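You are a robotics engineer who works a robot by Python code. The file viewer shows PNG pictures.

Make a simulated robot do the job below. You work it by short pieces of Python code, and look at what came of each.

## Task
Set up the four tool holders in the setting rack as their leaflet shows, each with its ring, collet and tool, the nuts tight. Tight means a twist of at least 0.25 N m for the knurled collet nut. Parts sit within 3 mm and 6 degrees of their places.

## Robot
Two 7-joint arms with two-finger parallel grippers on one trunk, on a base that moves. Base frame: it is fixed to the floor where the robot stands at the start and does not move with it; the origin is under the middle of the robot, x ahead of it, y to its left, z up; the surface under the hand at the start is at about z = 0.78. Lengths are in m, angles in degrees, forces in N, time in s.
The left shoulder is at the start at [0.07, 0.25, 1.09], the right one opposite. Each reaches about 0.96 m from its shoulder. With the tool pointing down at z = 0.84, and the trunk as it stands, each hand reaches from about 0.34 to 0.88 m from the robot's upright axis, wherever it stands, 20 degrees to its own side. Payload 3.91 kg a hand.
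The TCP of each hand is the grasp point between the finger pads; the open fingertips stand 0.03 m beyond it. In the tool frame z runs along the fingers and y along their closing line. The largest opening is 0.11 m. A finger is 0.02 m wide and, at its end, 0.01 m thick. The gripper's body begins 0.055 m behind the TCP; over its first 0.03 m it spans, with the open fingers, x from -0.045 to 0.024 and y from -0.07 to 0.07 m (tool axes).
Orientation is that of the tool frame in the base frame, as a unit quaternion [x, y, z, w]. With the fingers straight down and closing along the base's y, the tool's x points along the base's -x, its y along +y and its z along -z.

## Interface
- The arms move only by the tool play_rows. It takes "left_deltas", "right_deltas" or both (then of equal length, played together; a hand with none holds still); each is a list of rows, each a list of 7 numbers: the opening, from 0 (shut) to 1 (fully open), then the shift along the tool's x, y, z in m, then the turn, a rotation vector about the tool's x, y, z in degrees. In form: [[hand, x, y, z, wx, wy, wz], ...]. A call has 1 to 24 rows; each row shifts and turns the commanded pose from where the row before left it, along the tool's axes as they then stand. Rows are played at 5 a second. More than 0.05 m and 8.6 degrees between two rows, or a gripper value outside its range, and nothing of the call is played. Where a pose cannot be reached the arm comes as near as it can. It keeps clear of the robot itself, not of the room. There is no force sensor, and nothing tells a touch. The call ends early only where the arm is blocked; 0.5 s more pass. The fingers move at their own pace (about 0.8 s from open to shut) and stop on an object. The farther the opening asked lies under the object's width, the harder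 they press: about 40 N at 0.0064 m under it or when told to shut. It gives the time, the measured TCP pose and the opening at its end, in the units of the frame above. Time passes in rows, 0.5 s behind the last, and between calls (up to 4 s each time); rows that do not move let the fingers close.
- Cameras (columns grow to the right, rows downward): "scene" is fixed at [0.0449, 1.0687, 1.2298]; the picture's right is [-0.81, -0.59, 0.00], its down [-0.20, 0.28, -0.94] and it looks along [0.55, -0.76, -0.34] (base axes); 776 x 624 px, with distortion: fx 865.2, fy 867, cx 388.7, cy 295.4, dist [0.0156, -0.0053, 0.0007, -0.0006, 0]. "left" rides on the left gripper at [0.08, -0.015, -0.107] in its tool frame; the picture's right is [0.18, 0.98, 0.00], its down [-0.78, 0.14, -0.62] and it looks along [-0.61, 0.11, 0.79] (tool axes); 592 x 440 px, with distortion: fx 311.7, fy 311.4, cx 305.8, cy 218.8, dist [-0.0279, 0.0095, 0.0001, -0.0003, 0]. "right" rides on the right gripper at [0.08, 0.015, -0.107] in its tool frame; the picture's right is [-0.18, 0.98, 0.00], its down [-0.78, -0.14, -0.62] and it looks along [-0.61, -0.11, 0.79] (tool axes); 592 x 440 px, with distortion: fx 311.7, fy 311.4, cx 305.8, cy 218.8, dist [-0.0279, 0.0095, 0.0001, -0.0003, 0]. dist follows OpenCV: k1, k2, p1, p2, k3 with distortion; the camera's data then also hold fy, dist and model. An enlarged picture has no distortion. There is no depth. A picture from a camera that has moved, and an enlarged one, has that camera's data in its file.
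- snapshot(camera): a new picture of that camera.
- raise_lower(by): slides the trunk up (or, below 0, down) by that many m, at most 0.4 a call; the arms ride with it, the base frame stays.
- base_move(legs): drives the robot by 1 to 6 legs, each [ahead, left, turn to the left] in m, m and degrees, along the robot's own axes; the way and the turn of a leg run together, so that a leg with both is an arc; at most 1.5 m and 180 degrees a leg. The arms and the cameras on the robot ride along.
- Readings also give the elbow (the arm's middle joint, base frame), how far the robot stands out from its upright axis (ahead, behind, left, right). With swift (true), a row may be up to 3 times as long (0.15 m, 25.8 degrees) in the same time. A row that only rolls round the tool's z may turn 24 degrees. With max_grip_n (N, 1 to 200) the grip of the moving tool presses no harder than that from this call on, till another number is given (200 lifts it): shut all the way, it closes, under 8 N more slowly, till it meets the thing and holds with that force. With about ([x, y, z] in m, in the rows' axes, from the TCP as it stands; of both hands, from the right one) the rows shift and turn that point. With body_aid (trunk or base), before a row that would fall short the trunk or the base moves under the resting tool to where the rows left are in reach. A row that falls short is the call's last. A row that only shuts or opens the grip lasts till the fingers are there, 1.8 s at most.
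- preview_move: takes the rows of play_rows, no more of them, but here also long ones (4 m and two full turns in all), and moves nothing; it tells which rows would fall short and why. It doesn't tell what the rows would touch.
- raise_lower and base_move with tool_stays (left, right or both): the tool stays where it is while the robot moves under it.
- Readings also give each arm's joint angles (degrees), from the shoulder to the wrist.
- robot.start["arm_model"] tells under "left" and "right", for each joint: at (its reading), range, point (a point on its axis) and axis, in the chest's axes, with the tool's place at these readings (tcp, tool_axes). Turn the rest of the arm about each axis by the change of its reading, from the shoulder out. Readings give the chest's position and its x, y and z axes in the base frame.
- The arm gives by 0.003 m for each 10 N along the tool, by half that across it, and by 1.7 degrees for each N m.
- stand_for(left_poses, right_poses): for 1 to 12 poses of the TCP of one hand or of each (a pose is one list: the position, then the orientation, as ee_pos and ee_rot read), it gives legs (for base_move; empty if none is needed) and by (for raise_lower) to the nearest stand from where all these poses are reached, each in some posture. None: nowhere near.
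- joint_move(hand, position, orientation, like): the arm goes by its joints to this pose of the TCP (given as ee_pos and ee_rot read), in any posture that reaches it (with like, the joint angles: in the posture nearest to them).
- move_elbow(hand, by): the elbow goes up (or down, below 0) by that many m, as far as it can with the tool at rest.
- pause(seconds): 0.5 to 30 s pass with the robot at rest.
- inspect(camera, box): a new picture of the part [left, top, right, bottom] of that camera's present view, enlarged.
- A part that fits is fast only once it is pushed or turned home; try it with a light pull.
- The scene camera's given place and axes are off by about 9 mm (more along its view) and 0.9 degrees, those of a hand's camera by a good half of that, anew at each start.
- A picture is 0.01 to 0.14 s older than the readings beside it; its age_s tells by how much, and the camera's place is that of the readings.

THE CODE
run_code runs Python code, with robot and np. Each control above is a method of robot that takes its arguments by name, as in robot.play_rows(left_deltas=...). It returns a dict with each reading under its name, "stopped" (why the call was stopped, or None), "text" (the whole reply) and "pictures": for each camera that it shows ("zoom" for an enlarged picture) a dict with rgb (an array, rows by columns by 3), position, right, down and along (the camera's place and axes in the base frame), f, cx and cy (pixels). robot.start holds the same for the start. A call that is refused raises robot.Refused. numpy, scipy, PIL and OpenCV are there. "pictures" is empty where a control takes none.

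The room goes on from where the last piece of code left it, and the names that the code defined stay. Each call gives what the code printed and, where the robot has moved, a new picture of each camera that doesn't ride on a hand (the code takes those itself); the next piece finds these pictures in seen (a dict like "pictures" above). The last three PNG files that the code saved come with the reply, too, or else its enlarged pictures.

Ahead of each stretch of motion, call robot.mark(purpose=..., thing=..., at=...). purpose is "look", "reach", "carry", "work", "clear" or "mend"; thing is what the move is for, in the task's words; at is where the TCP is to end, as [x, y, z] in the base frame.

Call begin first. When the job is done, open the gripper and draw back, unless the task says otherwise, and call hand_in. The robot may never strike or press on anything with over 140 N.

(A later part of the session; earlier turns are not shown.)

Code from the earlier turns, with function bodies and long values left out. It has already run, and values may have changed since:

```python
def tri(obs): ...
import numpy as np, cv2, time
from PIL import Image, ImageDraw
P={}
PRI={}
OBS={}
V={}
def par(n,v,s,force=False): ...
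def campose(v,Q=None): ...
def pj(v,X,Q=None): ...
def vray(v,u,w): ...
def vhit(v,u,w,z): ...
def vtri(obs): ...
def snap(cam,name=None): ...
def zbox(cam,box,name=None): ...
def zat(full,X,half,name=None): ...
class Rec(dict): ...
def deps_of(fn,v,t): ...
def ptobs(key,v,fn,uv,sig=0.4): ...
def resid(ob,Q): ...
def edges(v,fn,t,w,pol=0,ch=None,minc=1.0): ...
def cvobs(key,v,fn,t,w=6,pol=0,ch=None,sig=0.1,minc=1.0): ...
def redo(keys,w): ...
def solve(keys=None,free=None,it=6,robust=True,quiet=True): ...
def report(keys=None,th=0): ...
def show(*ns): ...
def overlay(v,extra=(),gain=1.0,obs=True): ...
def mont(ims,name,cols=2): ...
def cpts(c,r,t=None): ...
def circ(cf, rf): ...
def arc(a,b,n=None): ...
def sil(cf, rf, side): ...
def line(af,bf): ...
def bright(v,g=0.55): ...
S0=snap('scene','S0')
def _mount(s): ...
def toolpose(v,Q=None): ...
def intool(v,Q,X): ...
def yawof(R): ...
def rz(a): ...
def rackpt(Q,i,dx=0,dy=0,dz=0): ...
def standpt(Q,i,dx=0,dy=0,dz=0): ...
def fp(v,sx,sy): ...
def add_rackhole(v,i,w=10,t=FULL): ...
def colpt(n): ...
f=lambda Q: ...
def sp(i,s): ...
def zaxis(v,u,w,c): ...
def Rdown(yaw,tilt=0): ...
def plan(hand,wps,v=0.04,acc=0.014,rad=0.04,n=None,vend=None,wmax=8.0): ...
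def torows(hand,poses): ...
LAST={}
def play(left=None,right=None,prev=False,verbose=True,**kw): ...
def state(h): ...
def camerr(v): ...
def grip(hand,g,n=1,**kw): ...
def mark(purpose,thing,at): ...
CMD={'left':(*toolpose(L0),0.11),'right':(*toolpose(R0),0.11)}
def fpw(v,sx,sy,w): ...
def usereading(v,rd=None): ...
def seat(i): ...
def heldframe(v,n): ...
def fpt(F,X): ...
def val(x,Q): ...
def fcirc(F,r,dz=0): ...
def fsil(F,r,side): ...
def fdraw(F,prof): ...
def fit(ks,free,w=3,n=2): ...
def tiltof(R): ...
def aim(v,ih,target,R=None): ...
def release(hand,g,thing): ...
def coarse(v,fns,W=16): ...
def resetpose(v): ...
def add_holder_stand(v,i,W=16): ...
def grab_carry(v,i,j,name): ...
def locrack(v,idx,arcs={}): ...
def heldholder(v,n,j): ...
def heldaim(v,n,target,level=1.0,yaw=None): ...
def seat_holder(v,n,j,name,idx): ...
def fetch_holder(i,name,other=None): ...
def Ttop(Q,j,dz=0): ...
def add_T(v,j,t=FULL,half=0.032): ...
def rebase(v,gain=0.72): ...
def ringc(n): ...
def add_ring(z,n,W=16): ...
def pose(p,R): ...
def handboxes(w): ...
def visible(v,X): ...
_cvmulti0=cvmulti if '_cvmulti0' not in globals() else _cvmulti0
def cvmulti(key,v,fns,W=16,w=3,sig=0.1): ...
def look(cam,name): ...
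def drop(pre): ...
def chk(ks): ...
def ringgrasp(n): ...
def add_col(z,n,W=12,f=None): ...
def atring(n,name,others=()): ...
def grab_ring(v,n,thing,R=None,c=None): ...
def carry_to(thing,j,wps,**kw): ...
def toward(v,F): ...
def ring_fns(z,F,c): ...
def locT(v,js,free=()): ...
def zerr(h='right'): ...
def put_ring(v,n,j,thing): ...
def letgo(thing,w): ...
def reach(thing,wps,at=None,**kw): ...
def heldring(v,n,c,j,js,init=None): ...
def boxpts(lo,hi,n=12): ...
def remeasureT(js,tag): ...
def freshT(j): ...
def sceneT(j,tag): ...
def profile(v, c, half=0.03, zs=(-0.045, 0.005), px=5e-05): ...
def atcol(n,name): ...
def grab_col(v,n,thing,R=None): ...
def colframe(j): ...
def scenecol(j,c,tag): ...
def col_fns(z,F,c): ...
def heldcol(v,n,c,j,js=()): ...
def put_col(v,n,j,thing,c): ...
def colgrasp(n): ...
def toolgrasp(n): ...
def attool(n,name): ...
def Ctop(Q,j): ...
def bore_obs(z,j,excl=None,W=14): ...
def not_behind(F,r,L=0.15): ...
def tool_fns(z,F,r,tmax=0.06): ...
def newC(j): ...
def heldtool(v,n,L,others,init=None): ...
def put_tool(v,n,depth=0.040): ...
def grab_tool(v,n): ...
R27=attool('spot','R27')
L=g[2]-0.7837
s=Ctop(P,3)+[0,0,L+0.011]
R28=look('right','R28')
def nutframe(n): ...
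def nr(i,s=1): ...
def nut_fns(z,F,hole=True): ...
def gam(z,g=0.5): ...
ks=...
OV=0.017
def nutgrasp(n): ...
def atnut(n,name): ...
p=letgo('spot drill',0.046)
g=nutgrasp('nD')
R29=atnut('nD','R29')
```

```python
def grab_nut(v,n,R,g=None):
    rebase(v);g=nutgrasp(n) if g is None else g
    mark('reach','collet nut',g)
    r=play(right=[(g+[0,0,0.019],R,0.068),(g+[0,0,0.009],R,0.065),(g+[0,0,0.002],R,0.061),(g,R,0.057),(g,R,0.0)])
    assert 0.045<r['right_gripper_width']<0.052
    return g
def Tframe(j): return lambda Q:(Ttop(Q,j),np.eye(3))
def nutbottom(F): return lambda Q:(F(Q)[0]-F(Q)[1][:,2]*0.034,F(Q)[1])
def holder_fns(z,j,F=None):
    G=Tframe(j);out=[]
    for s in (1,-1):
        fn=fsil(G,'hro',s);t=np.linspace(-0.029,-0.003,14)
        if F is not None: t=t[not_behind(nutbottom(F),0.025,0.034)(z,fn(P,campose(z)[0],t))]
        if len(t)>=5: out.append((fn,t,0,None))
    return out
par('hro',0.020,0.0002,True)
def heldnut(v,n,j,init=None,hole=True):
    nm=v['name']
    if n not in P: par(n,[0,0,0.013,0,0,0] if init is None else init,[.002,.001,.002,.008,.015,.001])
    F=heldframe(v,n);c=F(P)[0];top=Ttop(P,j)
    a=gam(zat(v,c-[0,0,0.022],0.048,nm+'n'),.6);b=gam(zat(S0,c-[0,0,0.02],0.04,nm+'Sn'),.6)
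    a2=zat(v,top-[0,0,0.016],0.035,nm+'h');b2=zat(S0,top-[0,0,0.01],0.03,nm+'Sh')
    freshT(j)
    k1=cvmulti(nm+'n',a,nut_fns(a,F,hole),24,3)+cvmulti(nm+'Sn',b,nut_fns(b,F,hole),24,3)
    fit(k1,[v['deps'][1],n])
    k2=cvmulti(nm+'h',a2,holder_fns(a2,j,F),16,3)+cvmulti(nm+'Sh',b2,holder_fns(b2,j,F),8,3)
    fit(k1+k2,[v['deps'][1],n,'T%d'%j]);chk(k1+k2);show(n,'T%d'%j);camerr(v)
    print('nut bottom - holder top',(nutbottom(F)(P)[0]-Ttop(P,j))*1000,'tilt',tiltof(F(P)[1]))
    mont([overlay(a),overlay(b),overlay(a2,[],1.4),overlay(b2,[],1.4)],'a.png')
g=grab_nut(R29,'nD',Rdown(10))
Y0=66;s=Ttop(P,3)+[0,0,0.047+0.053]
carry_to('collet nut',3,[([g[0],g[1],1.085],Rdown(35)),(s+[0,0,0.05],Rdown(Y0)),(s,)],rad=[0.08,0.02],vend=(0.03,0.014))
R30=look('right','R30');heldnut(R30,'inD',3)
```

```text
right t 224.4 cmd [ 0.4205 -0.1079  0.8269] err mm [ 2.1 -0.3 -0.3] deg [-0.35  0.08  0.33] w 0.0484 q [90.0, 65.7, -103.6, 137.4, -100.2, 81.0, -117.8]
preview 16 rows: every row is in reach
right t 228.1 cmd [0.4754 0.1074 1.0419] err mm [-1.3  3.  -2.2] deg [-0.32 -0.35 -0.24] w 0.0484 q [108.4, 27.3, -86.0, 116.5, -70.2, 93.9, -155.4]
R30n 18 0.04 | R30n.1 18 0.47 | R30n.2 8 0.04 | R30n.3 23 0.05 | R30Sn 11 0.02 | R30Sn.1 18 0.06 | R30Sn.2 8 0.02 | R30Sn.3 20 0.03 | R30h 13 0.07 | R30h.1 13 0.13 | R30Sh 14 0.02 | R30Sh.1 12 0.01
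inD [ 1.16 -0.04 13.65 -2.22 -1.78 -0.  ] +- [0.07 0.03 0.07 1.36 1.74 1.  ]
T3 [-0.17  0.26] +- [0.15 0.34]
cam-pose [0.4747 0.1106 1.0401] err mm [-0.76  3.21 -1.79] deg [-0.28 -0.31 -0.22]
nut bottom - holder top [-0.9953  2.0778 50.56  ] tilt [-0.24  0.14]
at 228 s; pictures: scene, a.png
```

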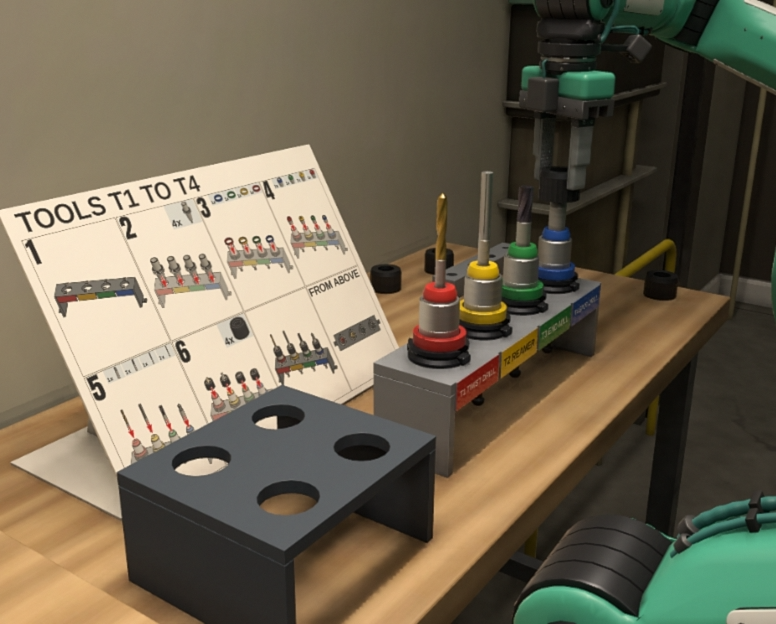

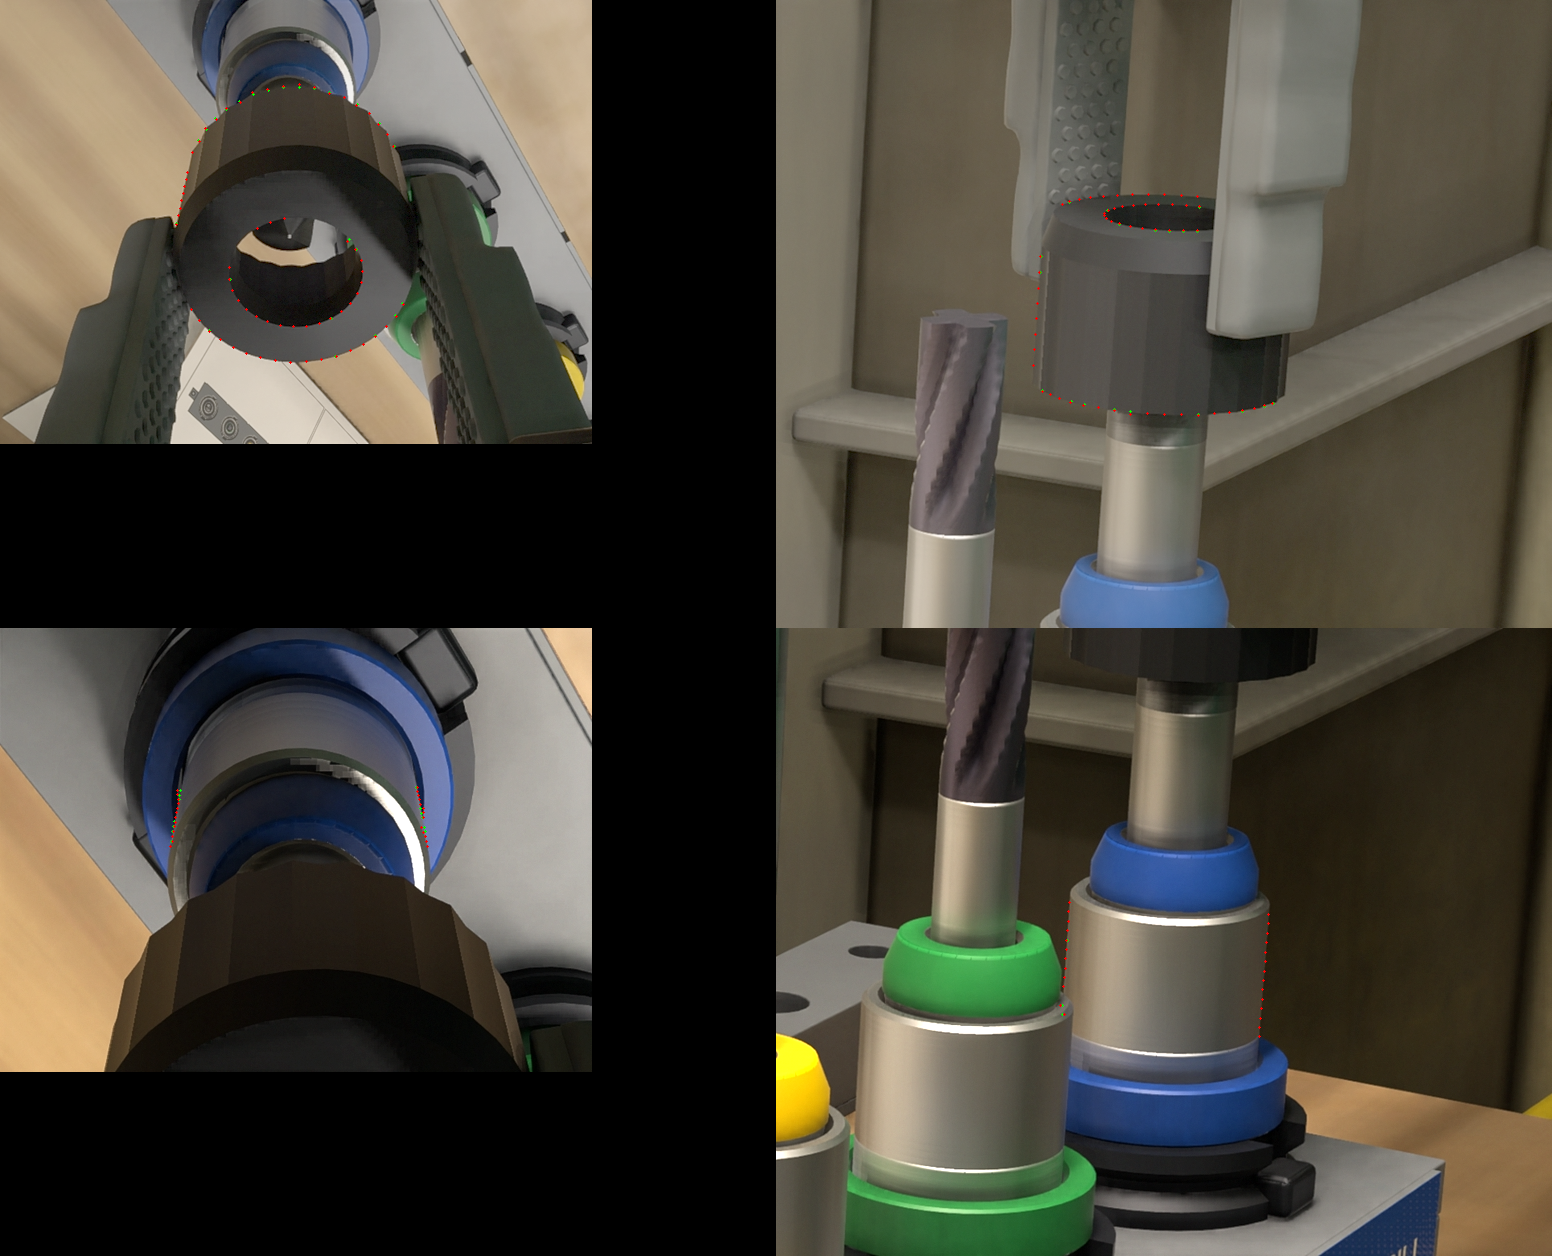

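```python
z=zat(S0,intool(R30,P,[0,0,-0.07]),0.07,'S30back')
im=overlay(z,[intool(R30,P,boxpts((-0.024,-0.062,-0.10),(0.024,0.062,-0.055))),intool(R30,P,boxpts((-0.045,-0.017,-0.10),(-0.024,0.017,-0.055)))],1.7)
Image.fromarray(cv2.resize(im,None,fx=1.6,fy=1.6)).save('b.png')
def nutaim(v,n,j,dz,level=0.8):
    return heldaim(v,n,Ttop(P,j,0.034+dz),level)
s,R=nutaim(R30,'inD',3,0.0)
mark('carry','collet nut',s)
play(right=[(s+[0,0,d],R,0) for d in (0.047,0.040,0.030,0.020,0.012,0.007,0.005)])
R31=look('right','R31');heldnut(R31,'inD',3,hole=False)
```

```text
right t 229.9 cmd [0.4758 0.1084 0.9946] err mm [ 1.3 -1.5 -0.4] deg [-0.15 -0.22 -0.02] w 0.0484 q [104.5, 27.9, -89.2, 118.8, -75.5, 90.7, -154.7]
R31n 13 0.05 | R31n.1 17 0.29 | R31n.2 8 0.03 | R31Sn 7 0.02 | R31Sn.1 18 0.02 | R31Sn.2 7 0.01 | R31Sh 14 0.02 | R31Sh.1 13 0.02
inD [ 0.96 -0.01 13.7   1.35  0.08  0.  ] +- [0.12 0.05 0.09 1.97 3.73 1.  ]
T3 [-0.2   0.34] +- [0.2  0.44]
cam-pose [0.4764 0.1066 0.995 ] err mm [ 0.51 -1.78  0.38] deg [-0.17 -0.19 -0.04]
nut bottom - holder top [ 0.8713 -1.9279  5.3319] tilt [-0.38  0.38]
at 230 s; pictures: scene, b.png, a.png
```

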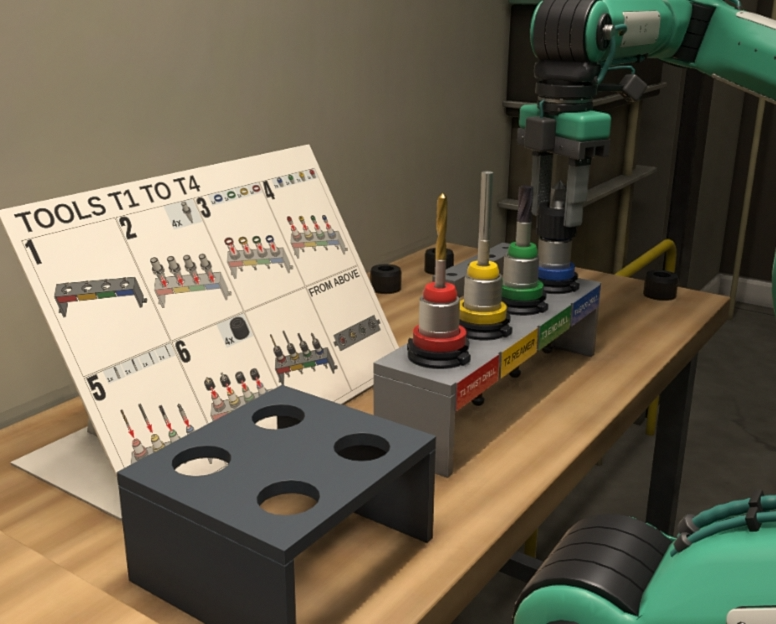

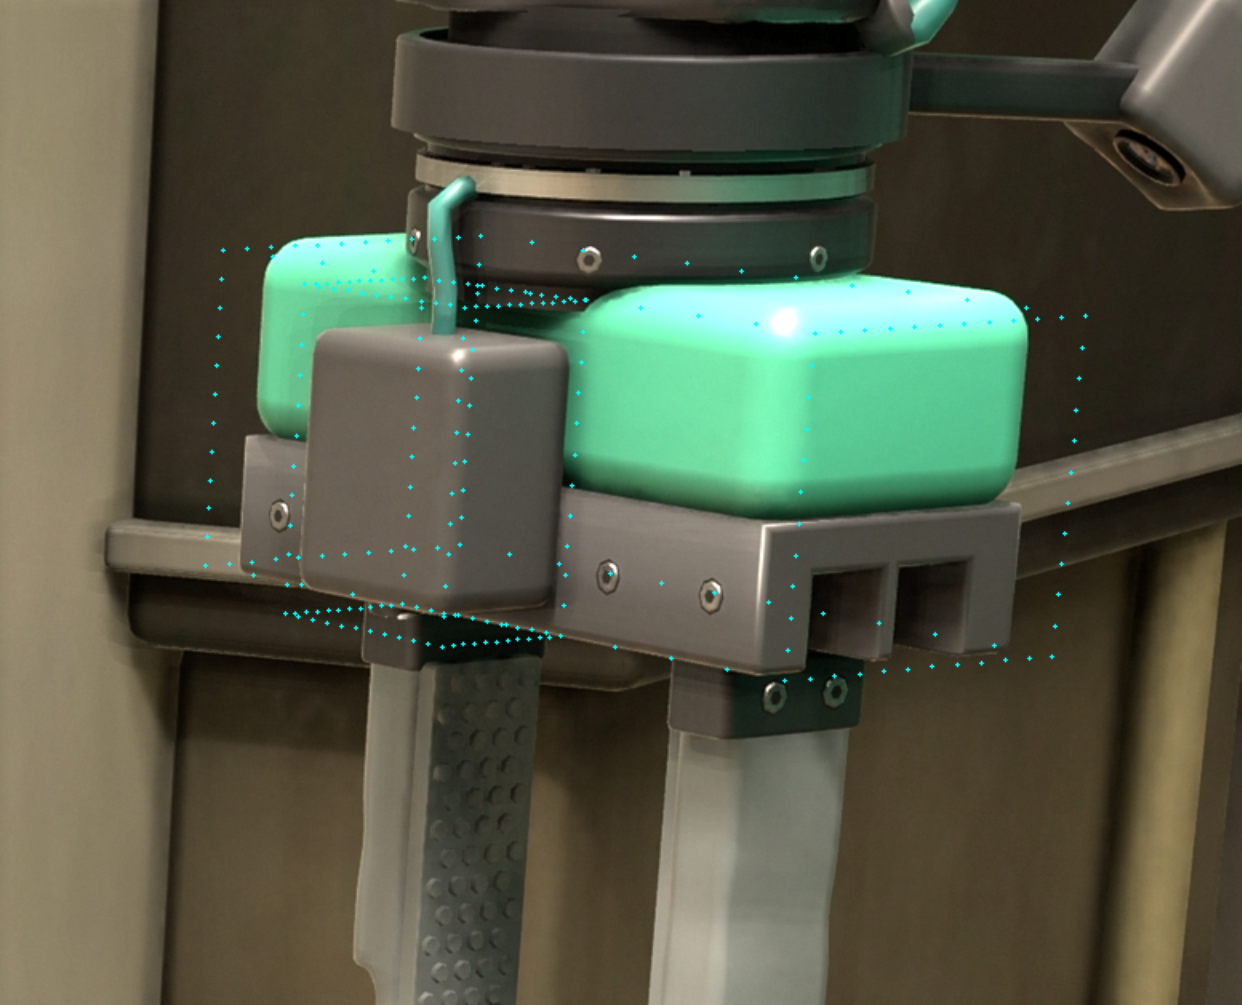

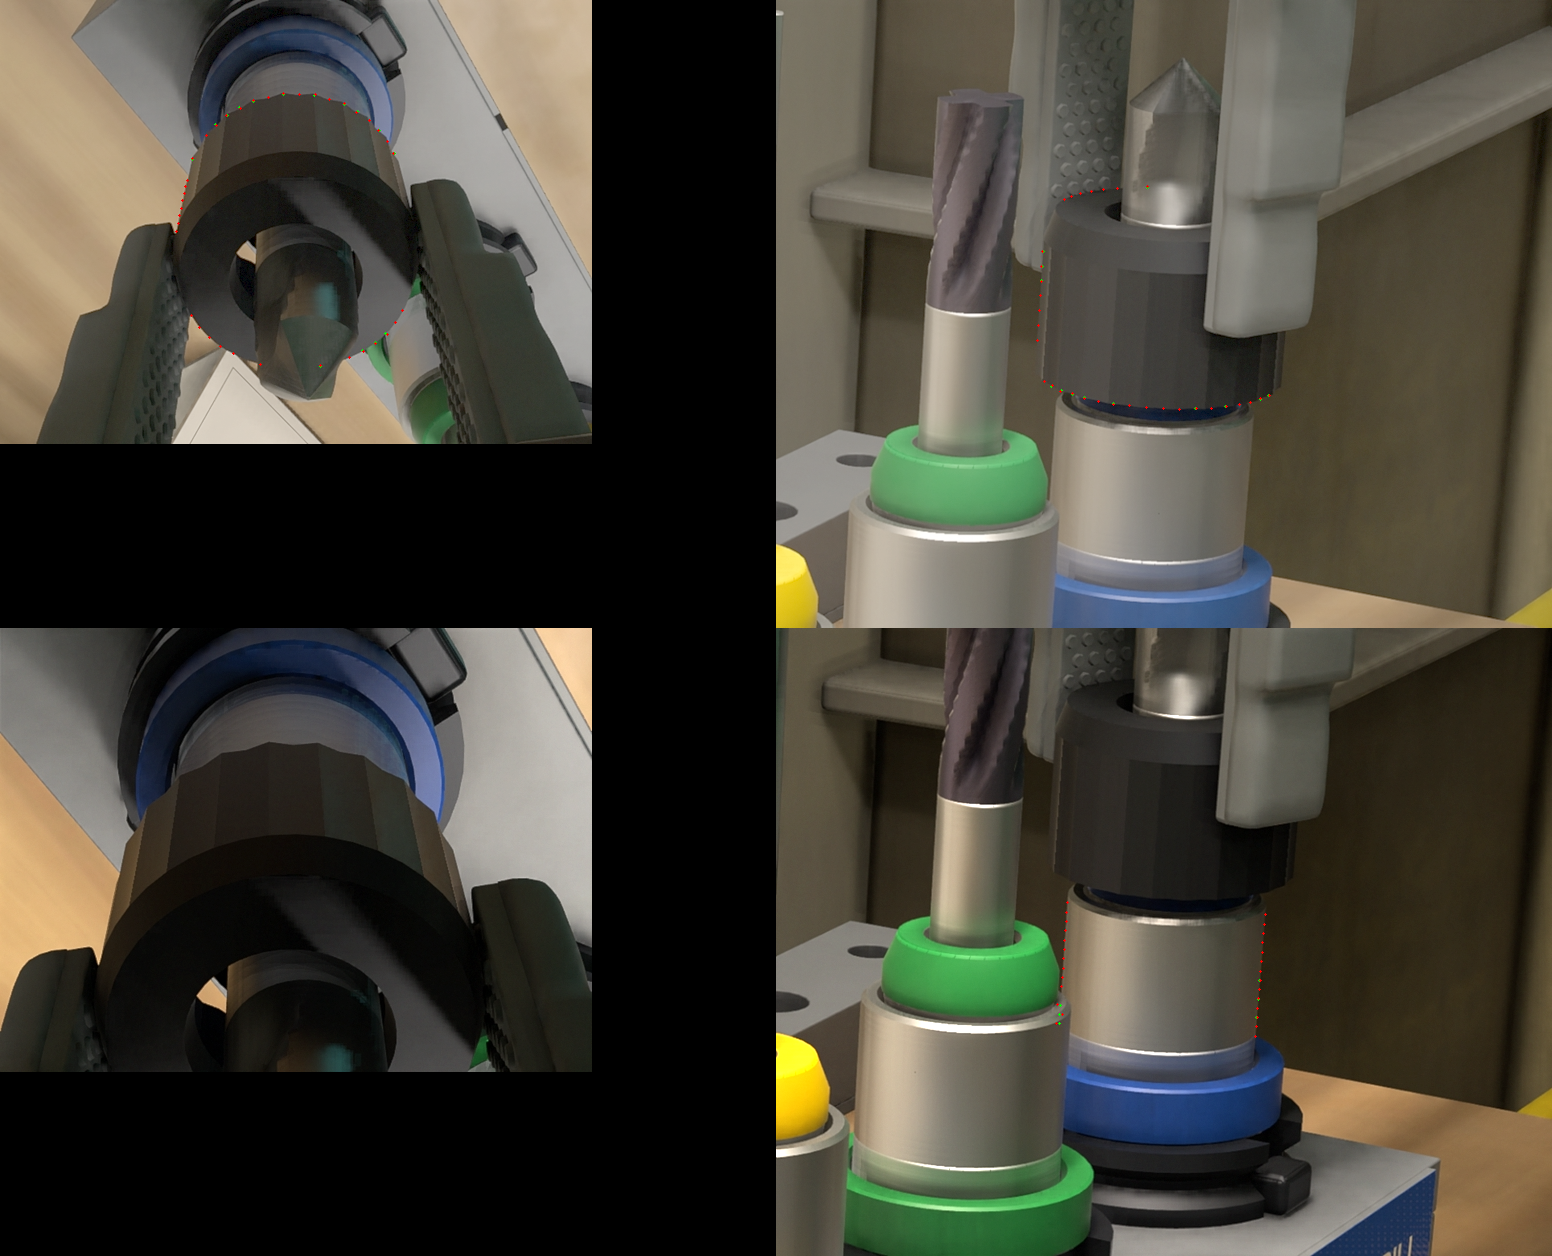

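```python
par('flr',0.0309,0.0003)
def holder_fns(z,j,F=None):
    G=Tframe(j);out=[];o=campose(z)[0];a=toward(z,G)
    c=[(fsil(G,'hro',s),np.linspace(-0.029,-0.003,14),0,None) for s in (1,-1)]
    if z['cam']!='scene':
        ang=np.linspace(a-80,a+80,40);ang=ang[np.abs((ang+90)%180-90)>24]
        c.append((fcirc(G,'flr',-0.062),-np.radians(ang),1,None))
        c.append((fcirc(G,'hro',-0.0012),arc(a-70,a+70,20),0,None))
    for fn,t,pol,ch in c:
        if F is not None: t=t[not_behind(nutbottom(F),0.025,0.034)(z,fn(P,o,t))]
        if len(t)>=5: out.append((fn,t,pol,ch))
    return out
def heldnut(v,n,j,init=None,hole=True):
    nm=v['name']
    if n not in P: par(n,[0,0,0.013,0,0,0] if init is None else init,[.002,.001,.002,.008,.015,.001])
    else: PRI[n]=(P[n].copy(),np.array([.0002,.0001,.0003,.003,.004,.001]))
    F=heldframe(v,n);c=F(P)[0];top=Ttop(P,j)
    a=gam(zat(v,c-[0,0,0.022],0.048,nm+'n'),.6);b=gam(zat(S0,c-[0,0,0.02],0.04,nm+'Sn'),.6)
    a2=gam(zat(v,top-[0,0,0.04],0.042,nm+'h'),.6);b2=zat(S0,top-[0,0,0.01],0.03,nm+'Sh')
    freshT(j)
    k1=cvmulti(nm+'n',a,nut_fns(a,F,hole),24,3)+cvmulti(nm+'Sn',b,nut_fns(b,F,hole),24,3)
    fit(k1,[v['deps'][1],n])
    k2=cvmulti(nm+'h',a2,holder_fns(a2,j,F),10,3)+cvmulti(nm+'Sh',b2,holder_fns(b2,j,F),8,3)
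    fit(k1+k2,[v['deps'][1],n,'T%d'%j]);chk(k1+k2);show(n,'T%d'%j);camerr(v)
    print('nut bottom - holder top',(nutbottom(F)(P)[0]-Ttop(P,j))*1000,'tilt',tiltof(F(P)[1]))
    mont([overlay(a),overlay(b),overlay(a2),overlay(b2,[],1.4)],'a.png')
heldnut(R31,'inD',3,hole=False)
```

```text
R31n 13 0.08 | R31n.1 18 0.24 | R31n.2 7 0.06 | R31Sn 9 0.07 | R31Sn.1 18 0.03 | R31Sn.2 7 0.09 | R31h 27 0.16 | R31Sh 14 0.08 | R31Sh.1 13 0.05
inD [ 0.82 -0.01 13.86  2.28  1.64  0.  ] +- [0.08 0.04 0.08 1.58 2.5  1.  ]
T3 [0.02 0.01] +- [0.16 0.35]
cam-pose [0.4763 0.1067 0.9952] err mm [ 0.42 -1.66  0.62] deg [-0.29  0.12 -0.04]
nut bottom - holder top [ 0.3782 -1.5117  5.4165] tilt [-0.09  0.6 ]
at 230 s; pictures: a.png
```

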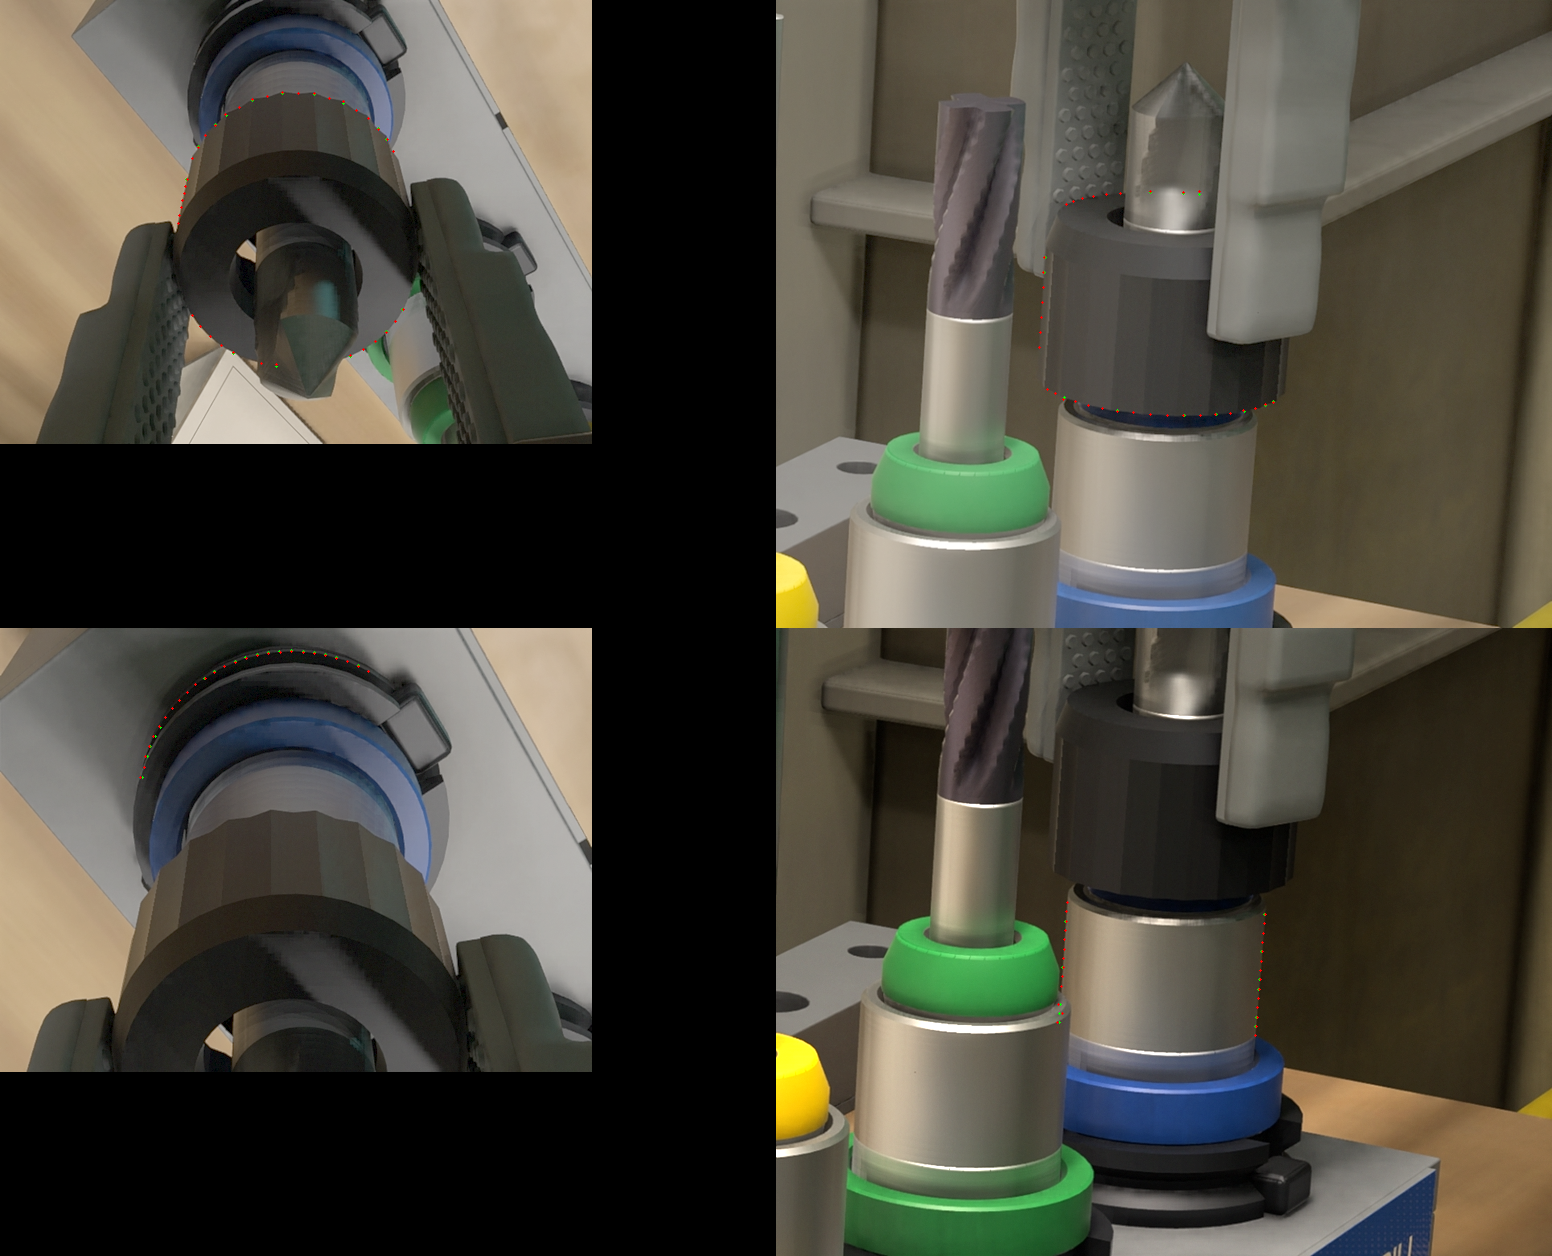

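```python
drop('R31h');fit([k for k in OBS if k.startswith('R31')],[R31['deps'][1],'inD','T3']);camerr(R31)
s,R=nutaim(R31,'inD',3,0.0,0.6)
mark('carry','collet nut',s-[0,0,0.008])
play(right=[(s+[0,0,d],R,0) for d in (0.004,0.002,0.0,-0.002,-0.004,-0.006,-0.008)])
def nutheight(j,tag,guess,show_=True):
    """height of the nut's lower edge and its axis, from the scene camera"""
    n='N%d'%j;par(n,[0,0,guess,0,0],[.0007,.0007,.004,.004,.004],True)
    for k in [k for k in OBS if n in OBS[k]['deps']]: del OBS[k]
    def F(Q): c=Q[n];return Ttop(Q,j,0.034)+c[:3],cv2.Rodrigues(np.r_[c[3:5],0.])[0]
    b=gam(zat(S0,Ttop(P,j,0.005),0.04,'SN%d%s'%(j,tag)),.6);f=nut_fns(b,F,False)
    ks=cvmulti(b['name'],b,f[1:2],26,3);fit(ks,[n]);ks+=cvmulti(b['name']+'s',b,f[2:],5,3);fit(ks,[n]);chk(ks)
    print('nut %d: lower edge %.2f mm from the holder top, offset'%(j,P[n][2]*1000),(P[n][:2]*1000).round(2));return b
R32=look('right','R32');camerr(R32);F=heldframe(R32,'inD');d=nutbottom(F)(P)[0]-Ttop(P,3);print(d*1000)
b=nutheight(3,'32',d[2]);mont([overlay(b),R32],'a.png')
```

```text
cam-pose [0.4764 0.1067 0.995 ] err mm [ 0.53 -1.75  0.39] deg [-0.19 -0.19 -0.04]
right t 231.5 cmd [0.4757 0.1084 0.9816] err mm [-0.4  1.8 -0.6] deg [0.02 0.21 0.18] w 0.0484 q [103.1, 27.8, -89.9, 119.2, -76.8, 89.8, -154.4]
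cam-pose [0.4757 0.1099 0.9809] err mm [-0.02  1.51 -0.76] deg [0.02 0.23 0.14]
[-0.1306  1.4178 -8.7615]
SN332 18 0.06 | SN332s 4 0.05
nut 3: lower edge -7.63 mm from the holder top, offset [0.28 0.04]
at 232 s; pictures: scene, a.png
```

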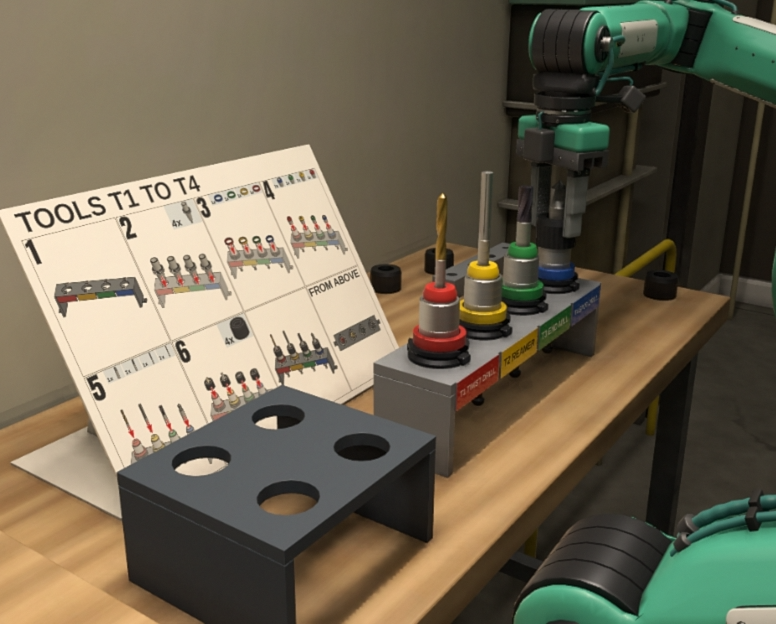

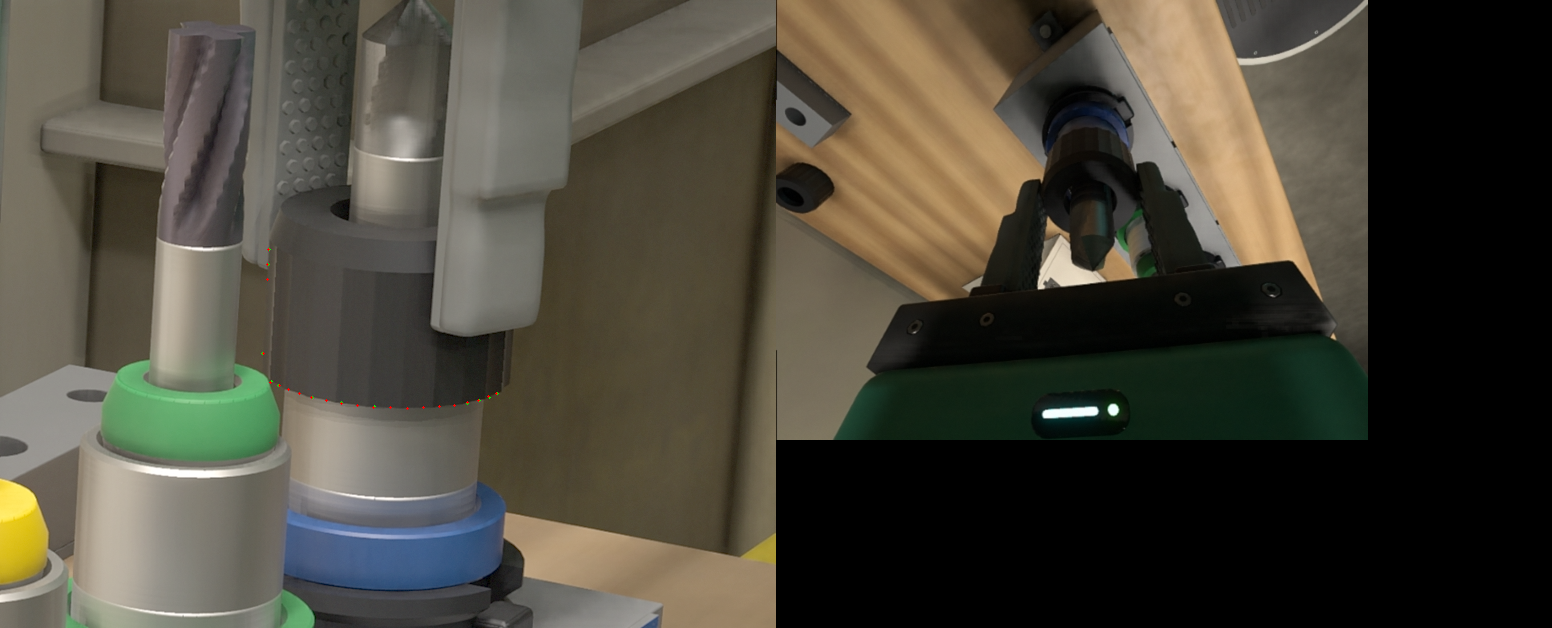

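```python
p,R,_=CMD['right'];p=p+[0,-0.0005,0]
mark('carry','collet nut',p-[0,0,0.008])
play(right=[(p-[0,0,d],R,0) for d in (0.002,0.004,0.006,0.0075)])
R33=look('right','R33');camerr(R33);F=heldframe(R33,'inD');d=nutbottom(F)(P)[0]-Ttop(P,3);print(d*1000)
b=nutheight(3,'33',d[2]);mont([overlay(b),R33],'a.png')
```

```text
right t 232.4 cmd [0.4757 0.1079 0.9741] err mm [-0.2  0.2  4.5] deg [-0.01  0.05  0.02] w 0.0485 q [102.7, 28.0, -90.0, 119.5, -77.5, 89.5, -154.4]
cam-pose [0.4755 0.1083 0.9788] err mm [-0.2   0.4   4.69] deg [0.09 0.02 0.04]
[ -0.1364  -0.1342 -10.8099]
SN333 16 0.15 | SN333s 8 0.04
nut 3: lower edge -11.66 mm from the holder top, offset [-1.32 -0.72]
at 232 s; pictures: scene, a.png
```

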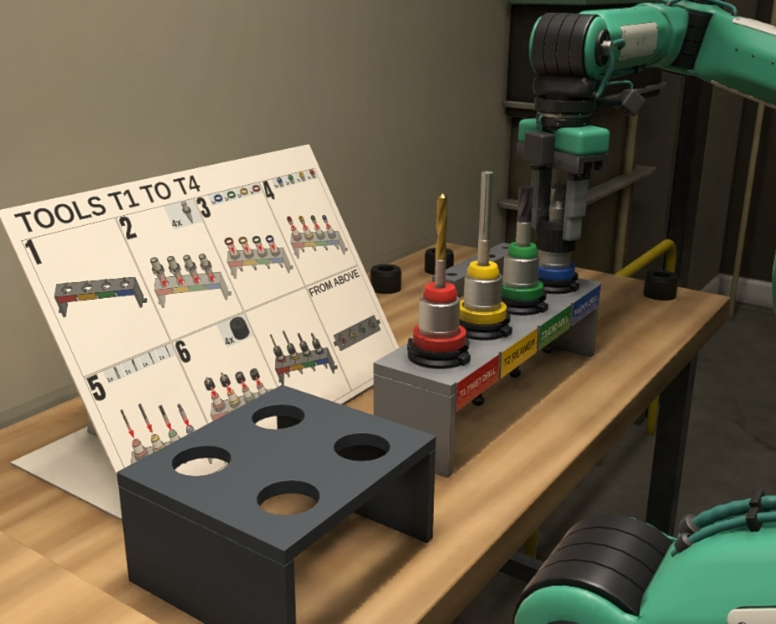

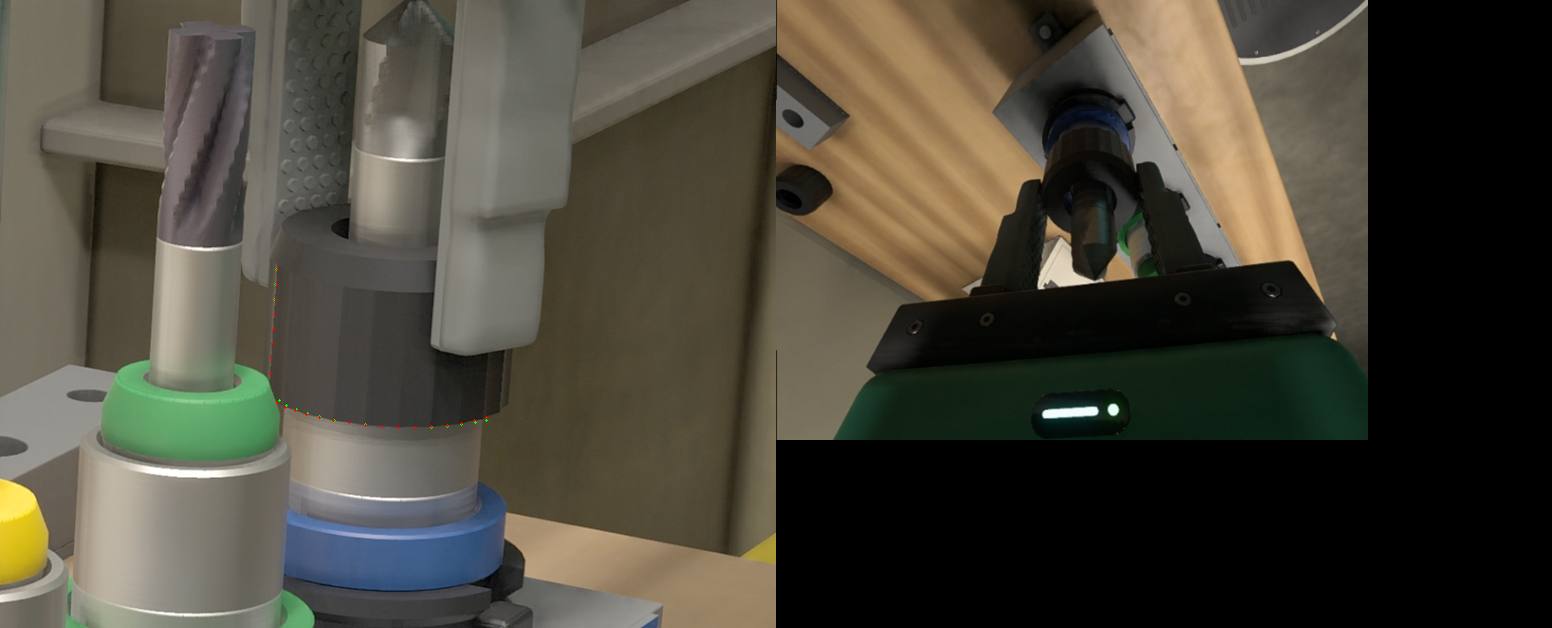

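```python
def turnposes(c,total,dz=0.0,step=24.0,g=None,start=None,dz0=0.0):
    """poses that turn the commanded pose clockwise (seen from above) by total degrees about the upright line through c"""
    p,R,g0=start or CMD['right'];g=g0 if g is None else g
    A=abs(total);n=max(2,int(np.ceil((A+step*1.0)/(step*0.995))))
    w=np.ones(n);w[0]=w[-1]=0.5
    a=np.cumsum(w)/w.sum()*total;out=[]
    for x in a:
        M=rz(-np.radians(x));out.append((np.r_[c[:2],0]+M@(p-np.r_[c[:2],0])+[0,0,dz0+dz*x/total],M@R,g))
    return out
def axis_cmd(n):
    p,R,_=CMD['right'];return p+R@P[n][:3]
ps=turnposes(axis_cmd('inD'),315,dz0=0.0015,dz=-0.0008)
print(np.round(torows('right',ps),4)[:3])
play(right=ps,prev=True)
mark('work','collet nut',ps[-1][0])
try:
    play(right=ps,max_grip_n=20)
    R34=look('right','R34');camerr(R34);F=heldframe(R34,'inD');d=nutbottom(F)(P)[0]-Ttop(P,3);print(d*1000)
    b=nutheight(3,'34',d[2]);mont([overlay(b),R34],'a.png')
except robot.Refused as ex: print('refused',ex)
```

```text
[[ 0.      0.     -0.0002 -0.0015 -0.0063  0.0272 11.25  ]
 [ 0.      0.0001 -0.0004  0.0001 -0.0127  0.0545 22.4999]
 [ 0.      0.0001 -0.0004  0.0001 -0.0127  0.0545 22.4999]]
preview 15 rows: every row is in reach
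right t 235.8 cmd [0.475  0.1079 0.9748] err mm [0.6 1.9 1. ] deg [ 0.1  -0.08  0.2 ] w 0.0482 q [134.3, 19.1, -123.7, 119.8, -57.2, 59.2, 147.8]
cam-pose [0.4755 0.1095 0.9765] err mm [0.53 1.65 1.72] deg [ 0.16 -0.09  0.18]
[  0.7417   1.2618 -13.0858]
SN334 17 0.02
nut 3: lower edge -12.84 mm from the holder top, offset [-0.13 -0.08]
at 236 s; pictures: scene, a.png
```

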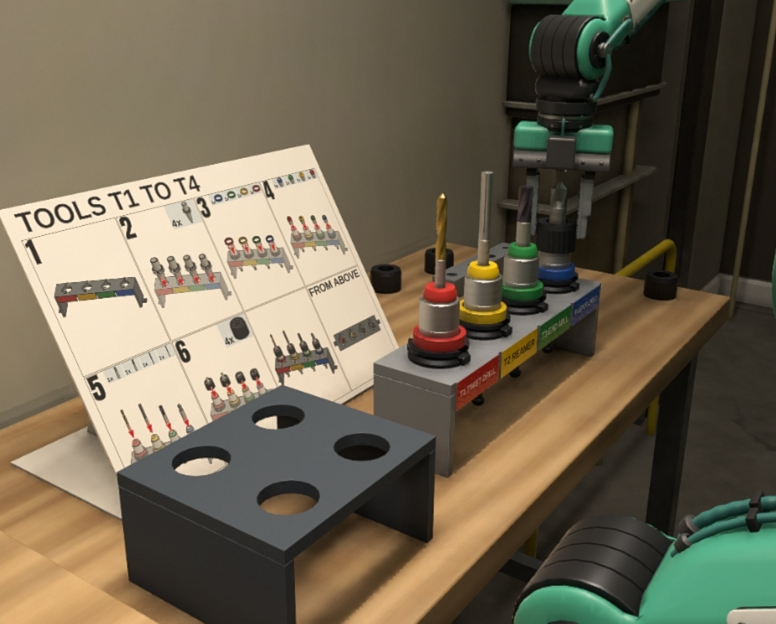

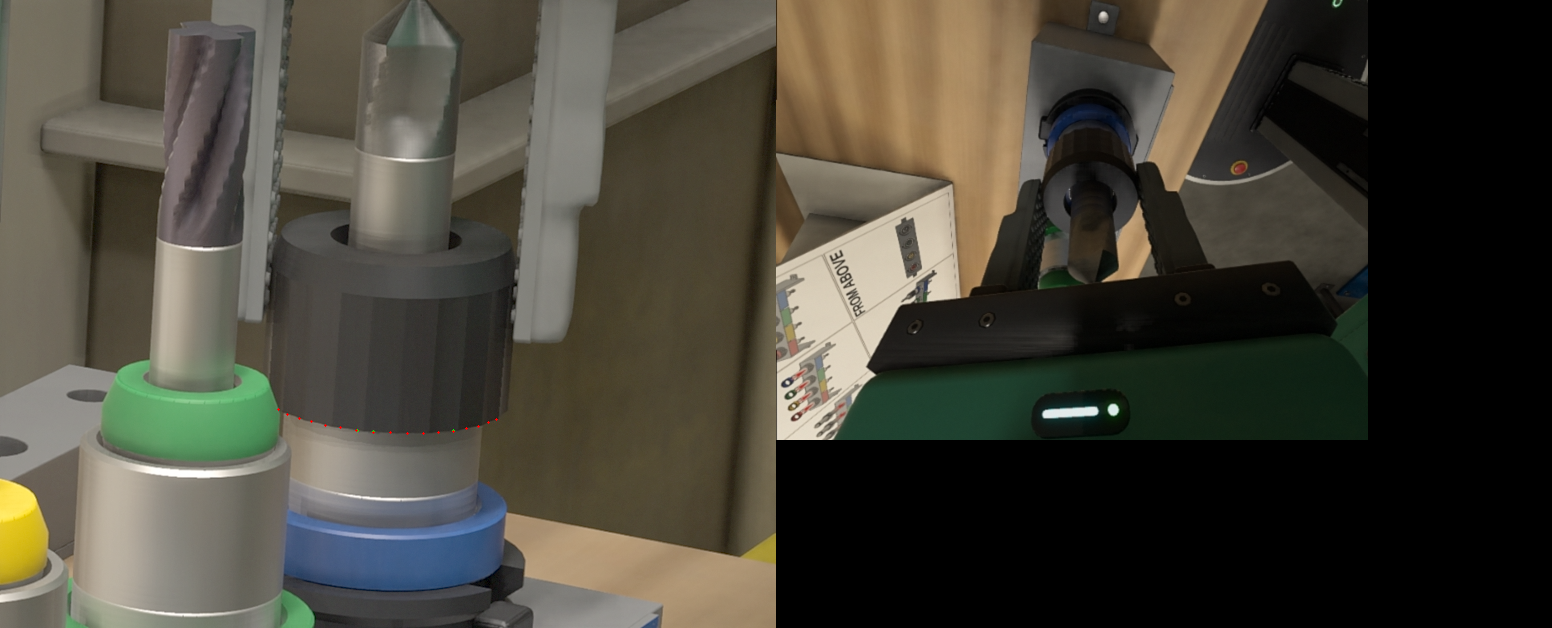

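```python
PITCH=0.0015
def nutheight(j,tag,guess):
    n='N%d'%j
    for k in [k for k in OBS if n in OBS[k]['deps']]: del OBS[k]
    par(n,[0,0,guess,0,0],[.0003,.0003,.004,.001,.001],True)
    def F(Q): c=Q[n];return Ttop(Q,j,0.034)+c[:3],cv2.Rodrigues(np.r_[c[3:5],0.])[0]
    b=gam(zat(S0,Ttop(P,j,0.005),0.04,'SN%d%s'%(j,tag)),.6);a=toward(b,F)
    ks=cvmulti(b['name'],b,[(fcirc(F,nr(2),nr(3,-1)),arc(a-48,a+48,30),1,None)],14,4);fit(ks,[n]);chk(ks)
    print('nut %d: lower edge %.2f mm from the holder top, offset'%(j,P[n][2]*1000),(P[n][:2]*1000).round(2));return b
def windback(c,A,dz,step=24.0,w=0.061,N=20):
    p,R,_=CMD['right'];ps=[(p,R,w)]+turnposes(c,-A,dz=dz,g=w,step=step)
    mark('work','collet nut',ps[-1][0])
    play(right=ps+[(ps[-1][0],ps[-1][1],0.0)],max_grip_n=N)
    assert 0.044<LAST['right_gripper_width']<0.052
def stroke(c,A,step=24.0,N=20):
    ps=turnposes(c,A,dz=-PITCH*A/360,step=step);mark('work','collet nut',ps[-1][0]);play(right=ps,max_grip_n=N);print('elbow',LAST['right_elbow'])
c4=axis_cmd('inD')+[-0.0003,-0.0006,0]
windback(c4,305,0.0012);stroke(c4,305)
R35=look('right','R35');camerr(R35)
b=nutheight(3,'35',-0.0141);mont([overlay(b),R35],'a.png')
```

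```text
right t 240.3 cmd [0.4762 0.1073 0.976 ] err mm [-0.1  1.5 -0.4] deg [ 0.16 -0.    0.21] w 0.0487 q [103.7, 27.9, -91.0, 119.5, -76.8, 88.8, -144.7]
right t 243.5 cmd [0.475  0.1079 0.9747] err mm [-0.5  1.9  0.2] deg [0.49 0.07 0.04] w 0.0483 q [133.7, 19.5, -123.5, 119.9, -57.6, 59.1, 148.1]
elbow [0.3946, -0.2134, 1.3419]
cam-pose [0.4741 0.109  0.9748] err mm [-0.85  1.1   0.09] deg [0.51 0.12 0.02]
SN335 30 0.05
nut 3: lower edge -14.16 mm from the holder top, offset [-0.12 -0.06]
at 243 s; pictures: scene, a.png
```

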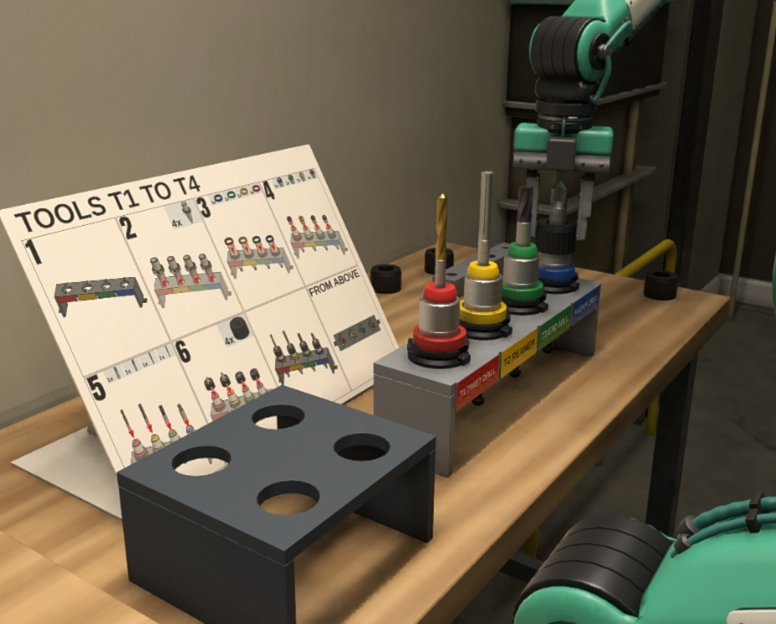

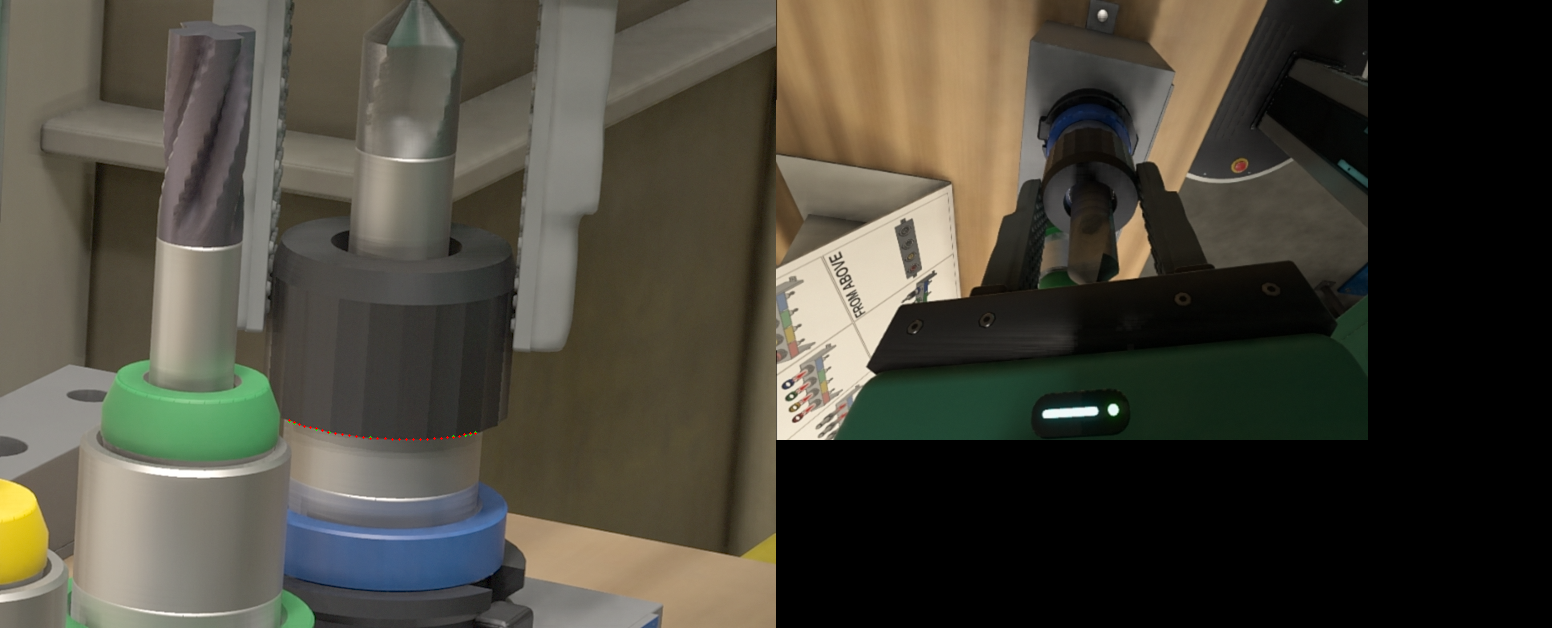

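```python
windback(c4,305,0.0);stroke(c4,275)
R36=look('right','R36');camerr(R36)
b=nutheight(3,'36',-0.0153);mont([overlay(b),R36],'a.png')
```

```text
right t 248.2 cmd [0.4762 0.1073 0.9747] err mm [-0.5  0.7 -1.4] deg [0.1  0.35 0.46] w 0.0493 q [103.2, 27.9, -90.3, 119.3, -76.8, 89.3, -144.9]
right t 251.2 cmd [0.4742 0.1076 0.9736] err mm [-0.3 -0.4 -1.9] deg [ 0.39  0.43 -0.  ] w 0.0487 q [128.7, 22.1, -118.2, 119.9, -61.9, 64.1, 121.5]
elbow [0.4097, -0.2296, 1.3123]
cam-pose [0.4736 0.1076 0.9724] err mm [-0.61  0.01 -1.22] deg [ 0.42  0.37 -0.04]
SN336 30 0.02
nut 3: lower edge -15.32 mm from the holder top, offset [-0.14 -0.06]
at 251 s; pictures: scene, a.png
```

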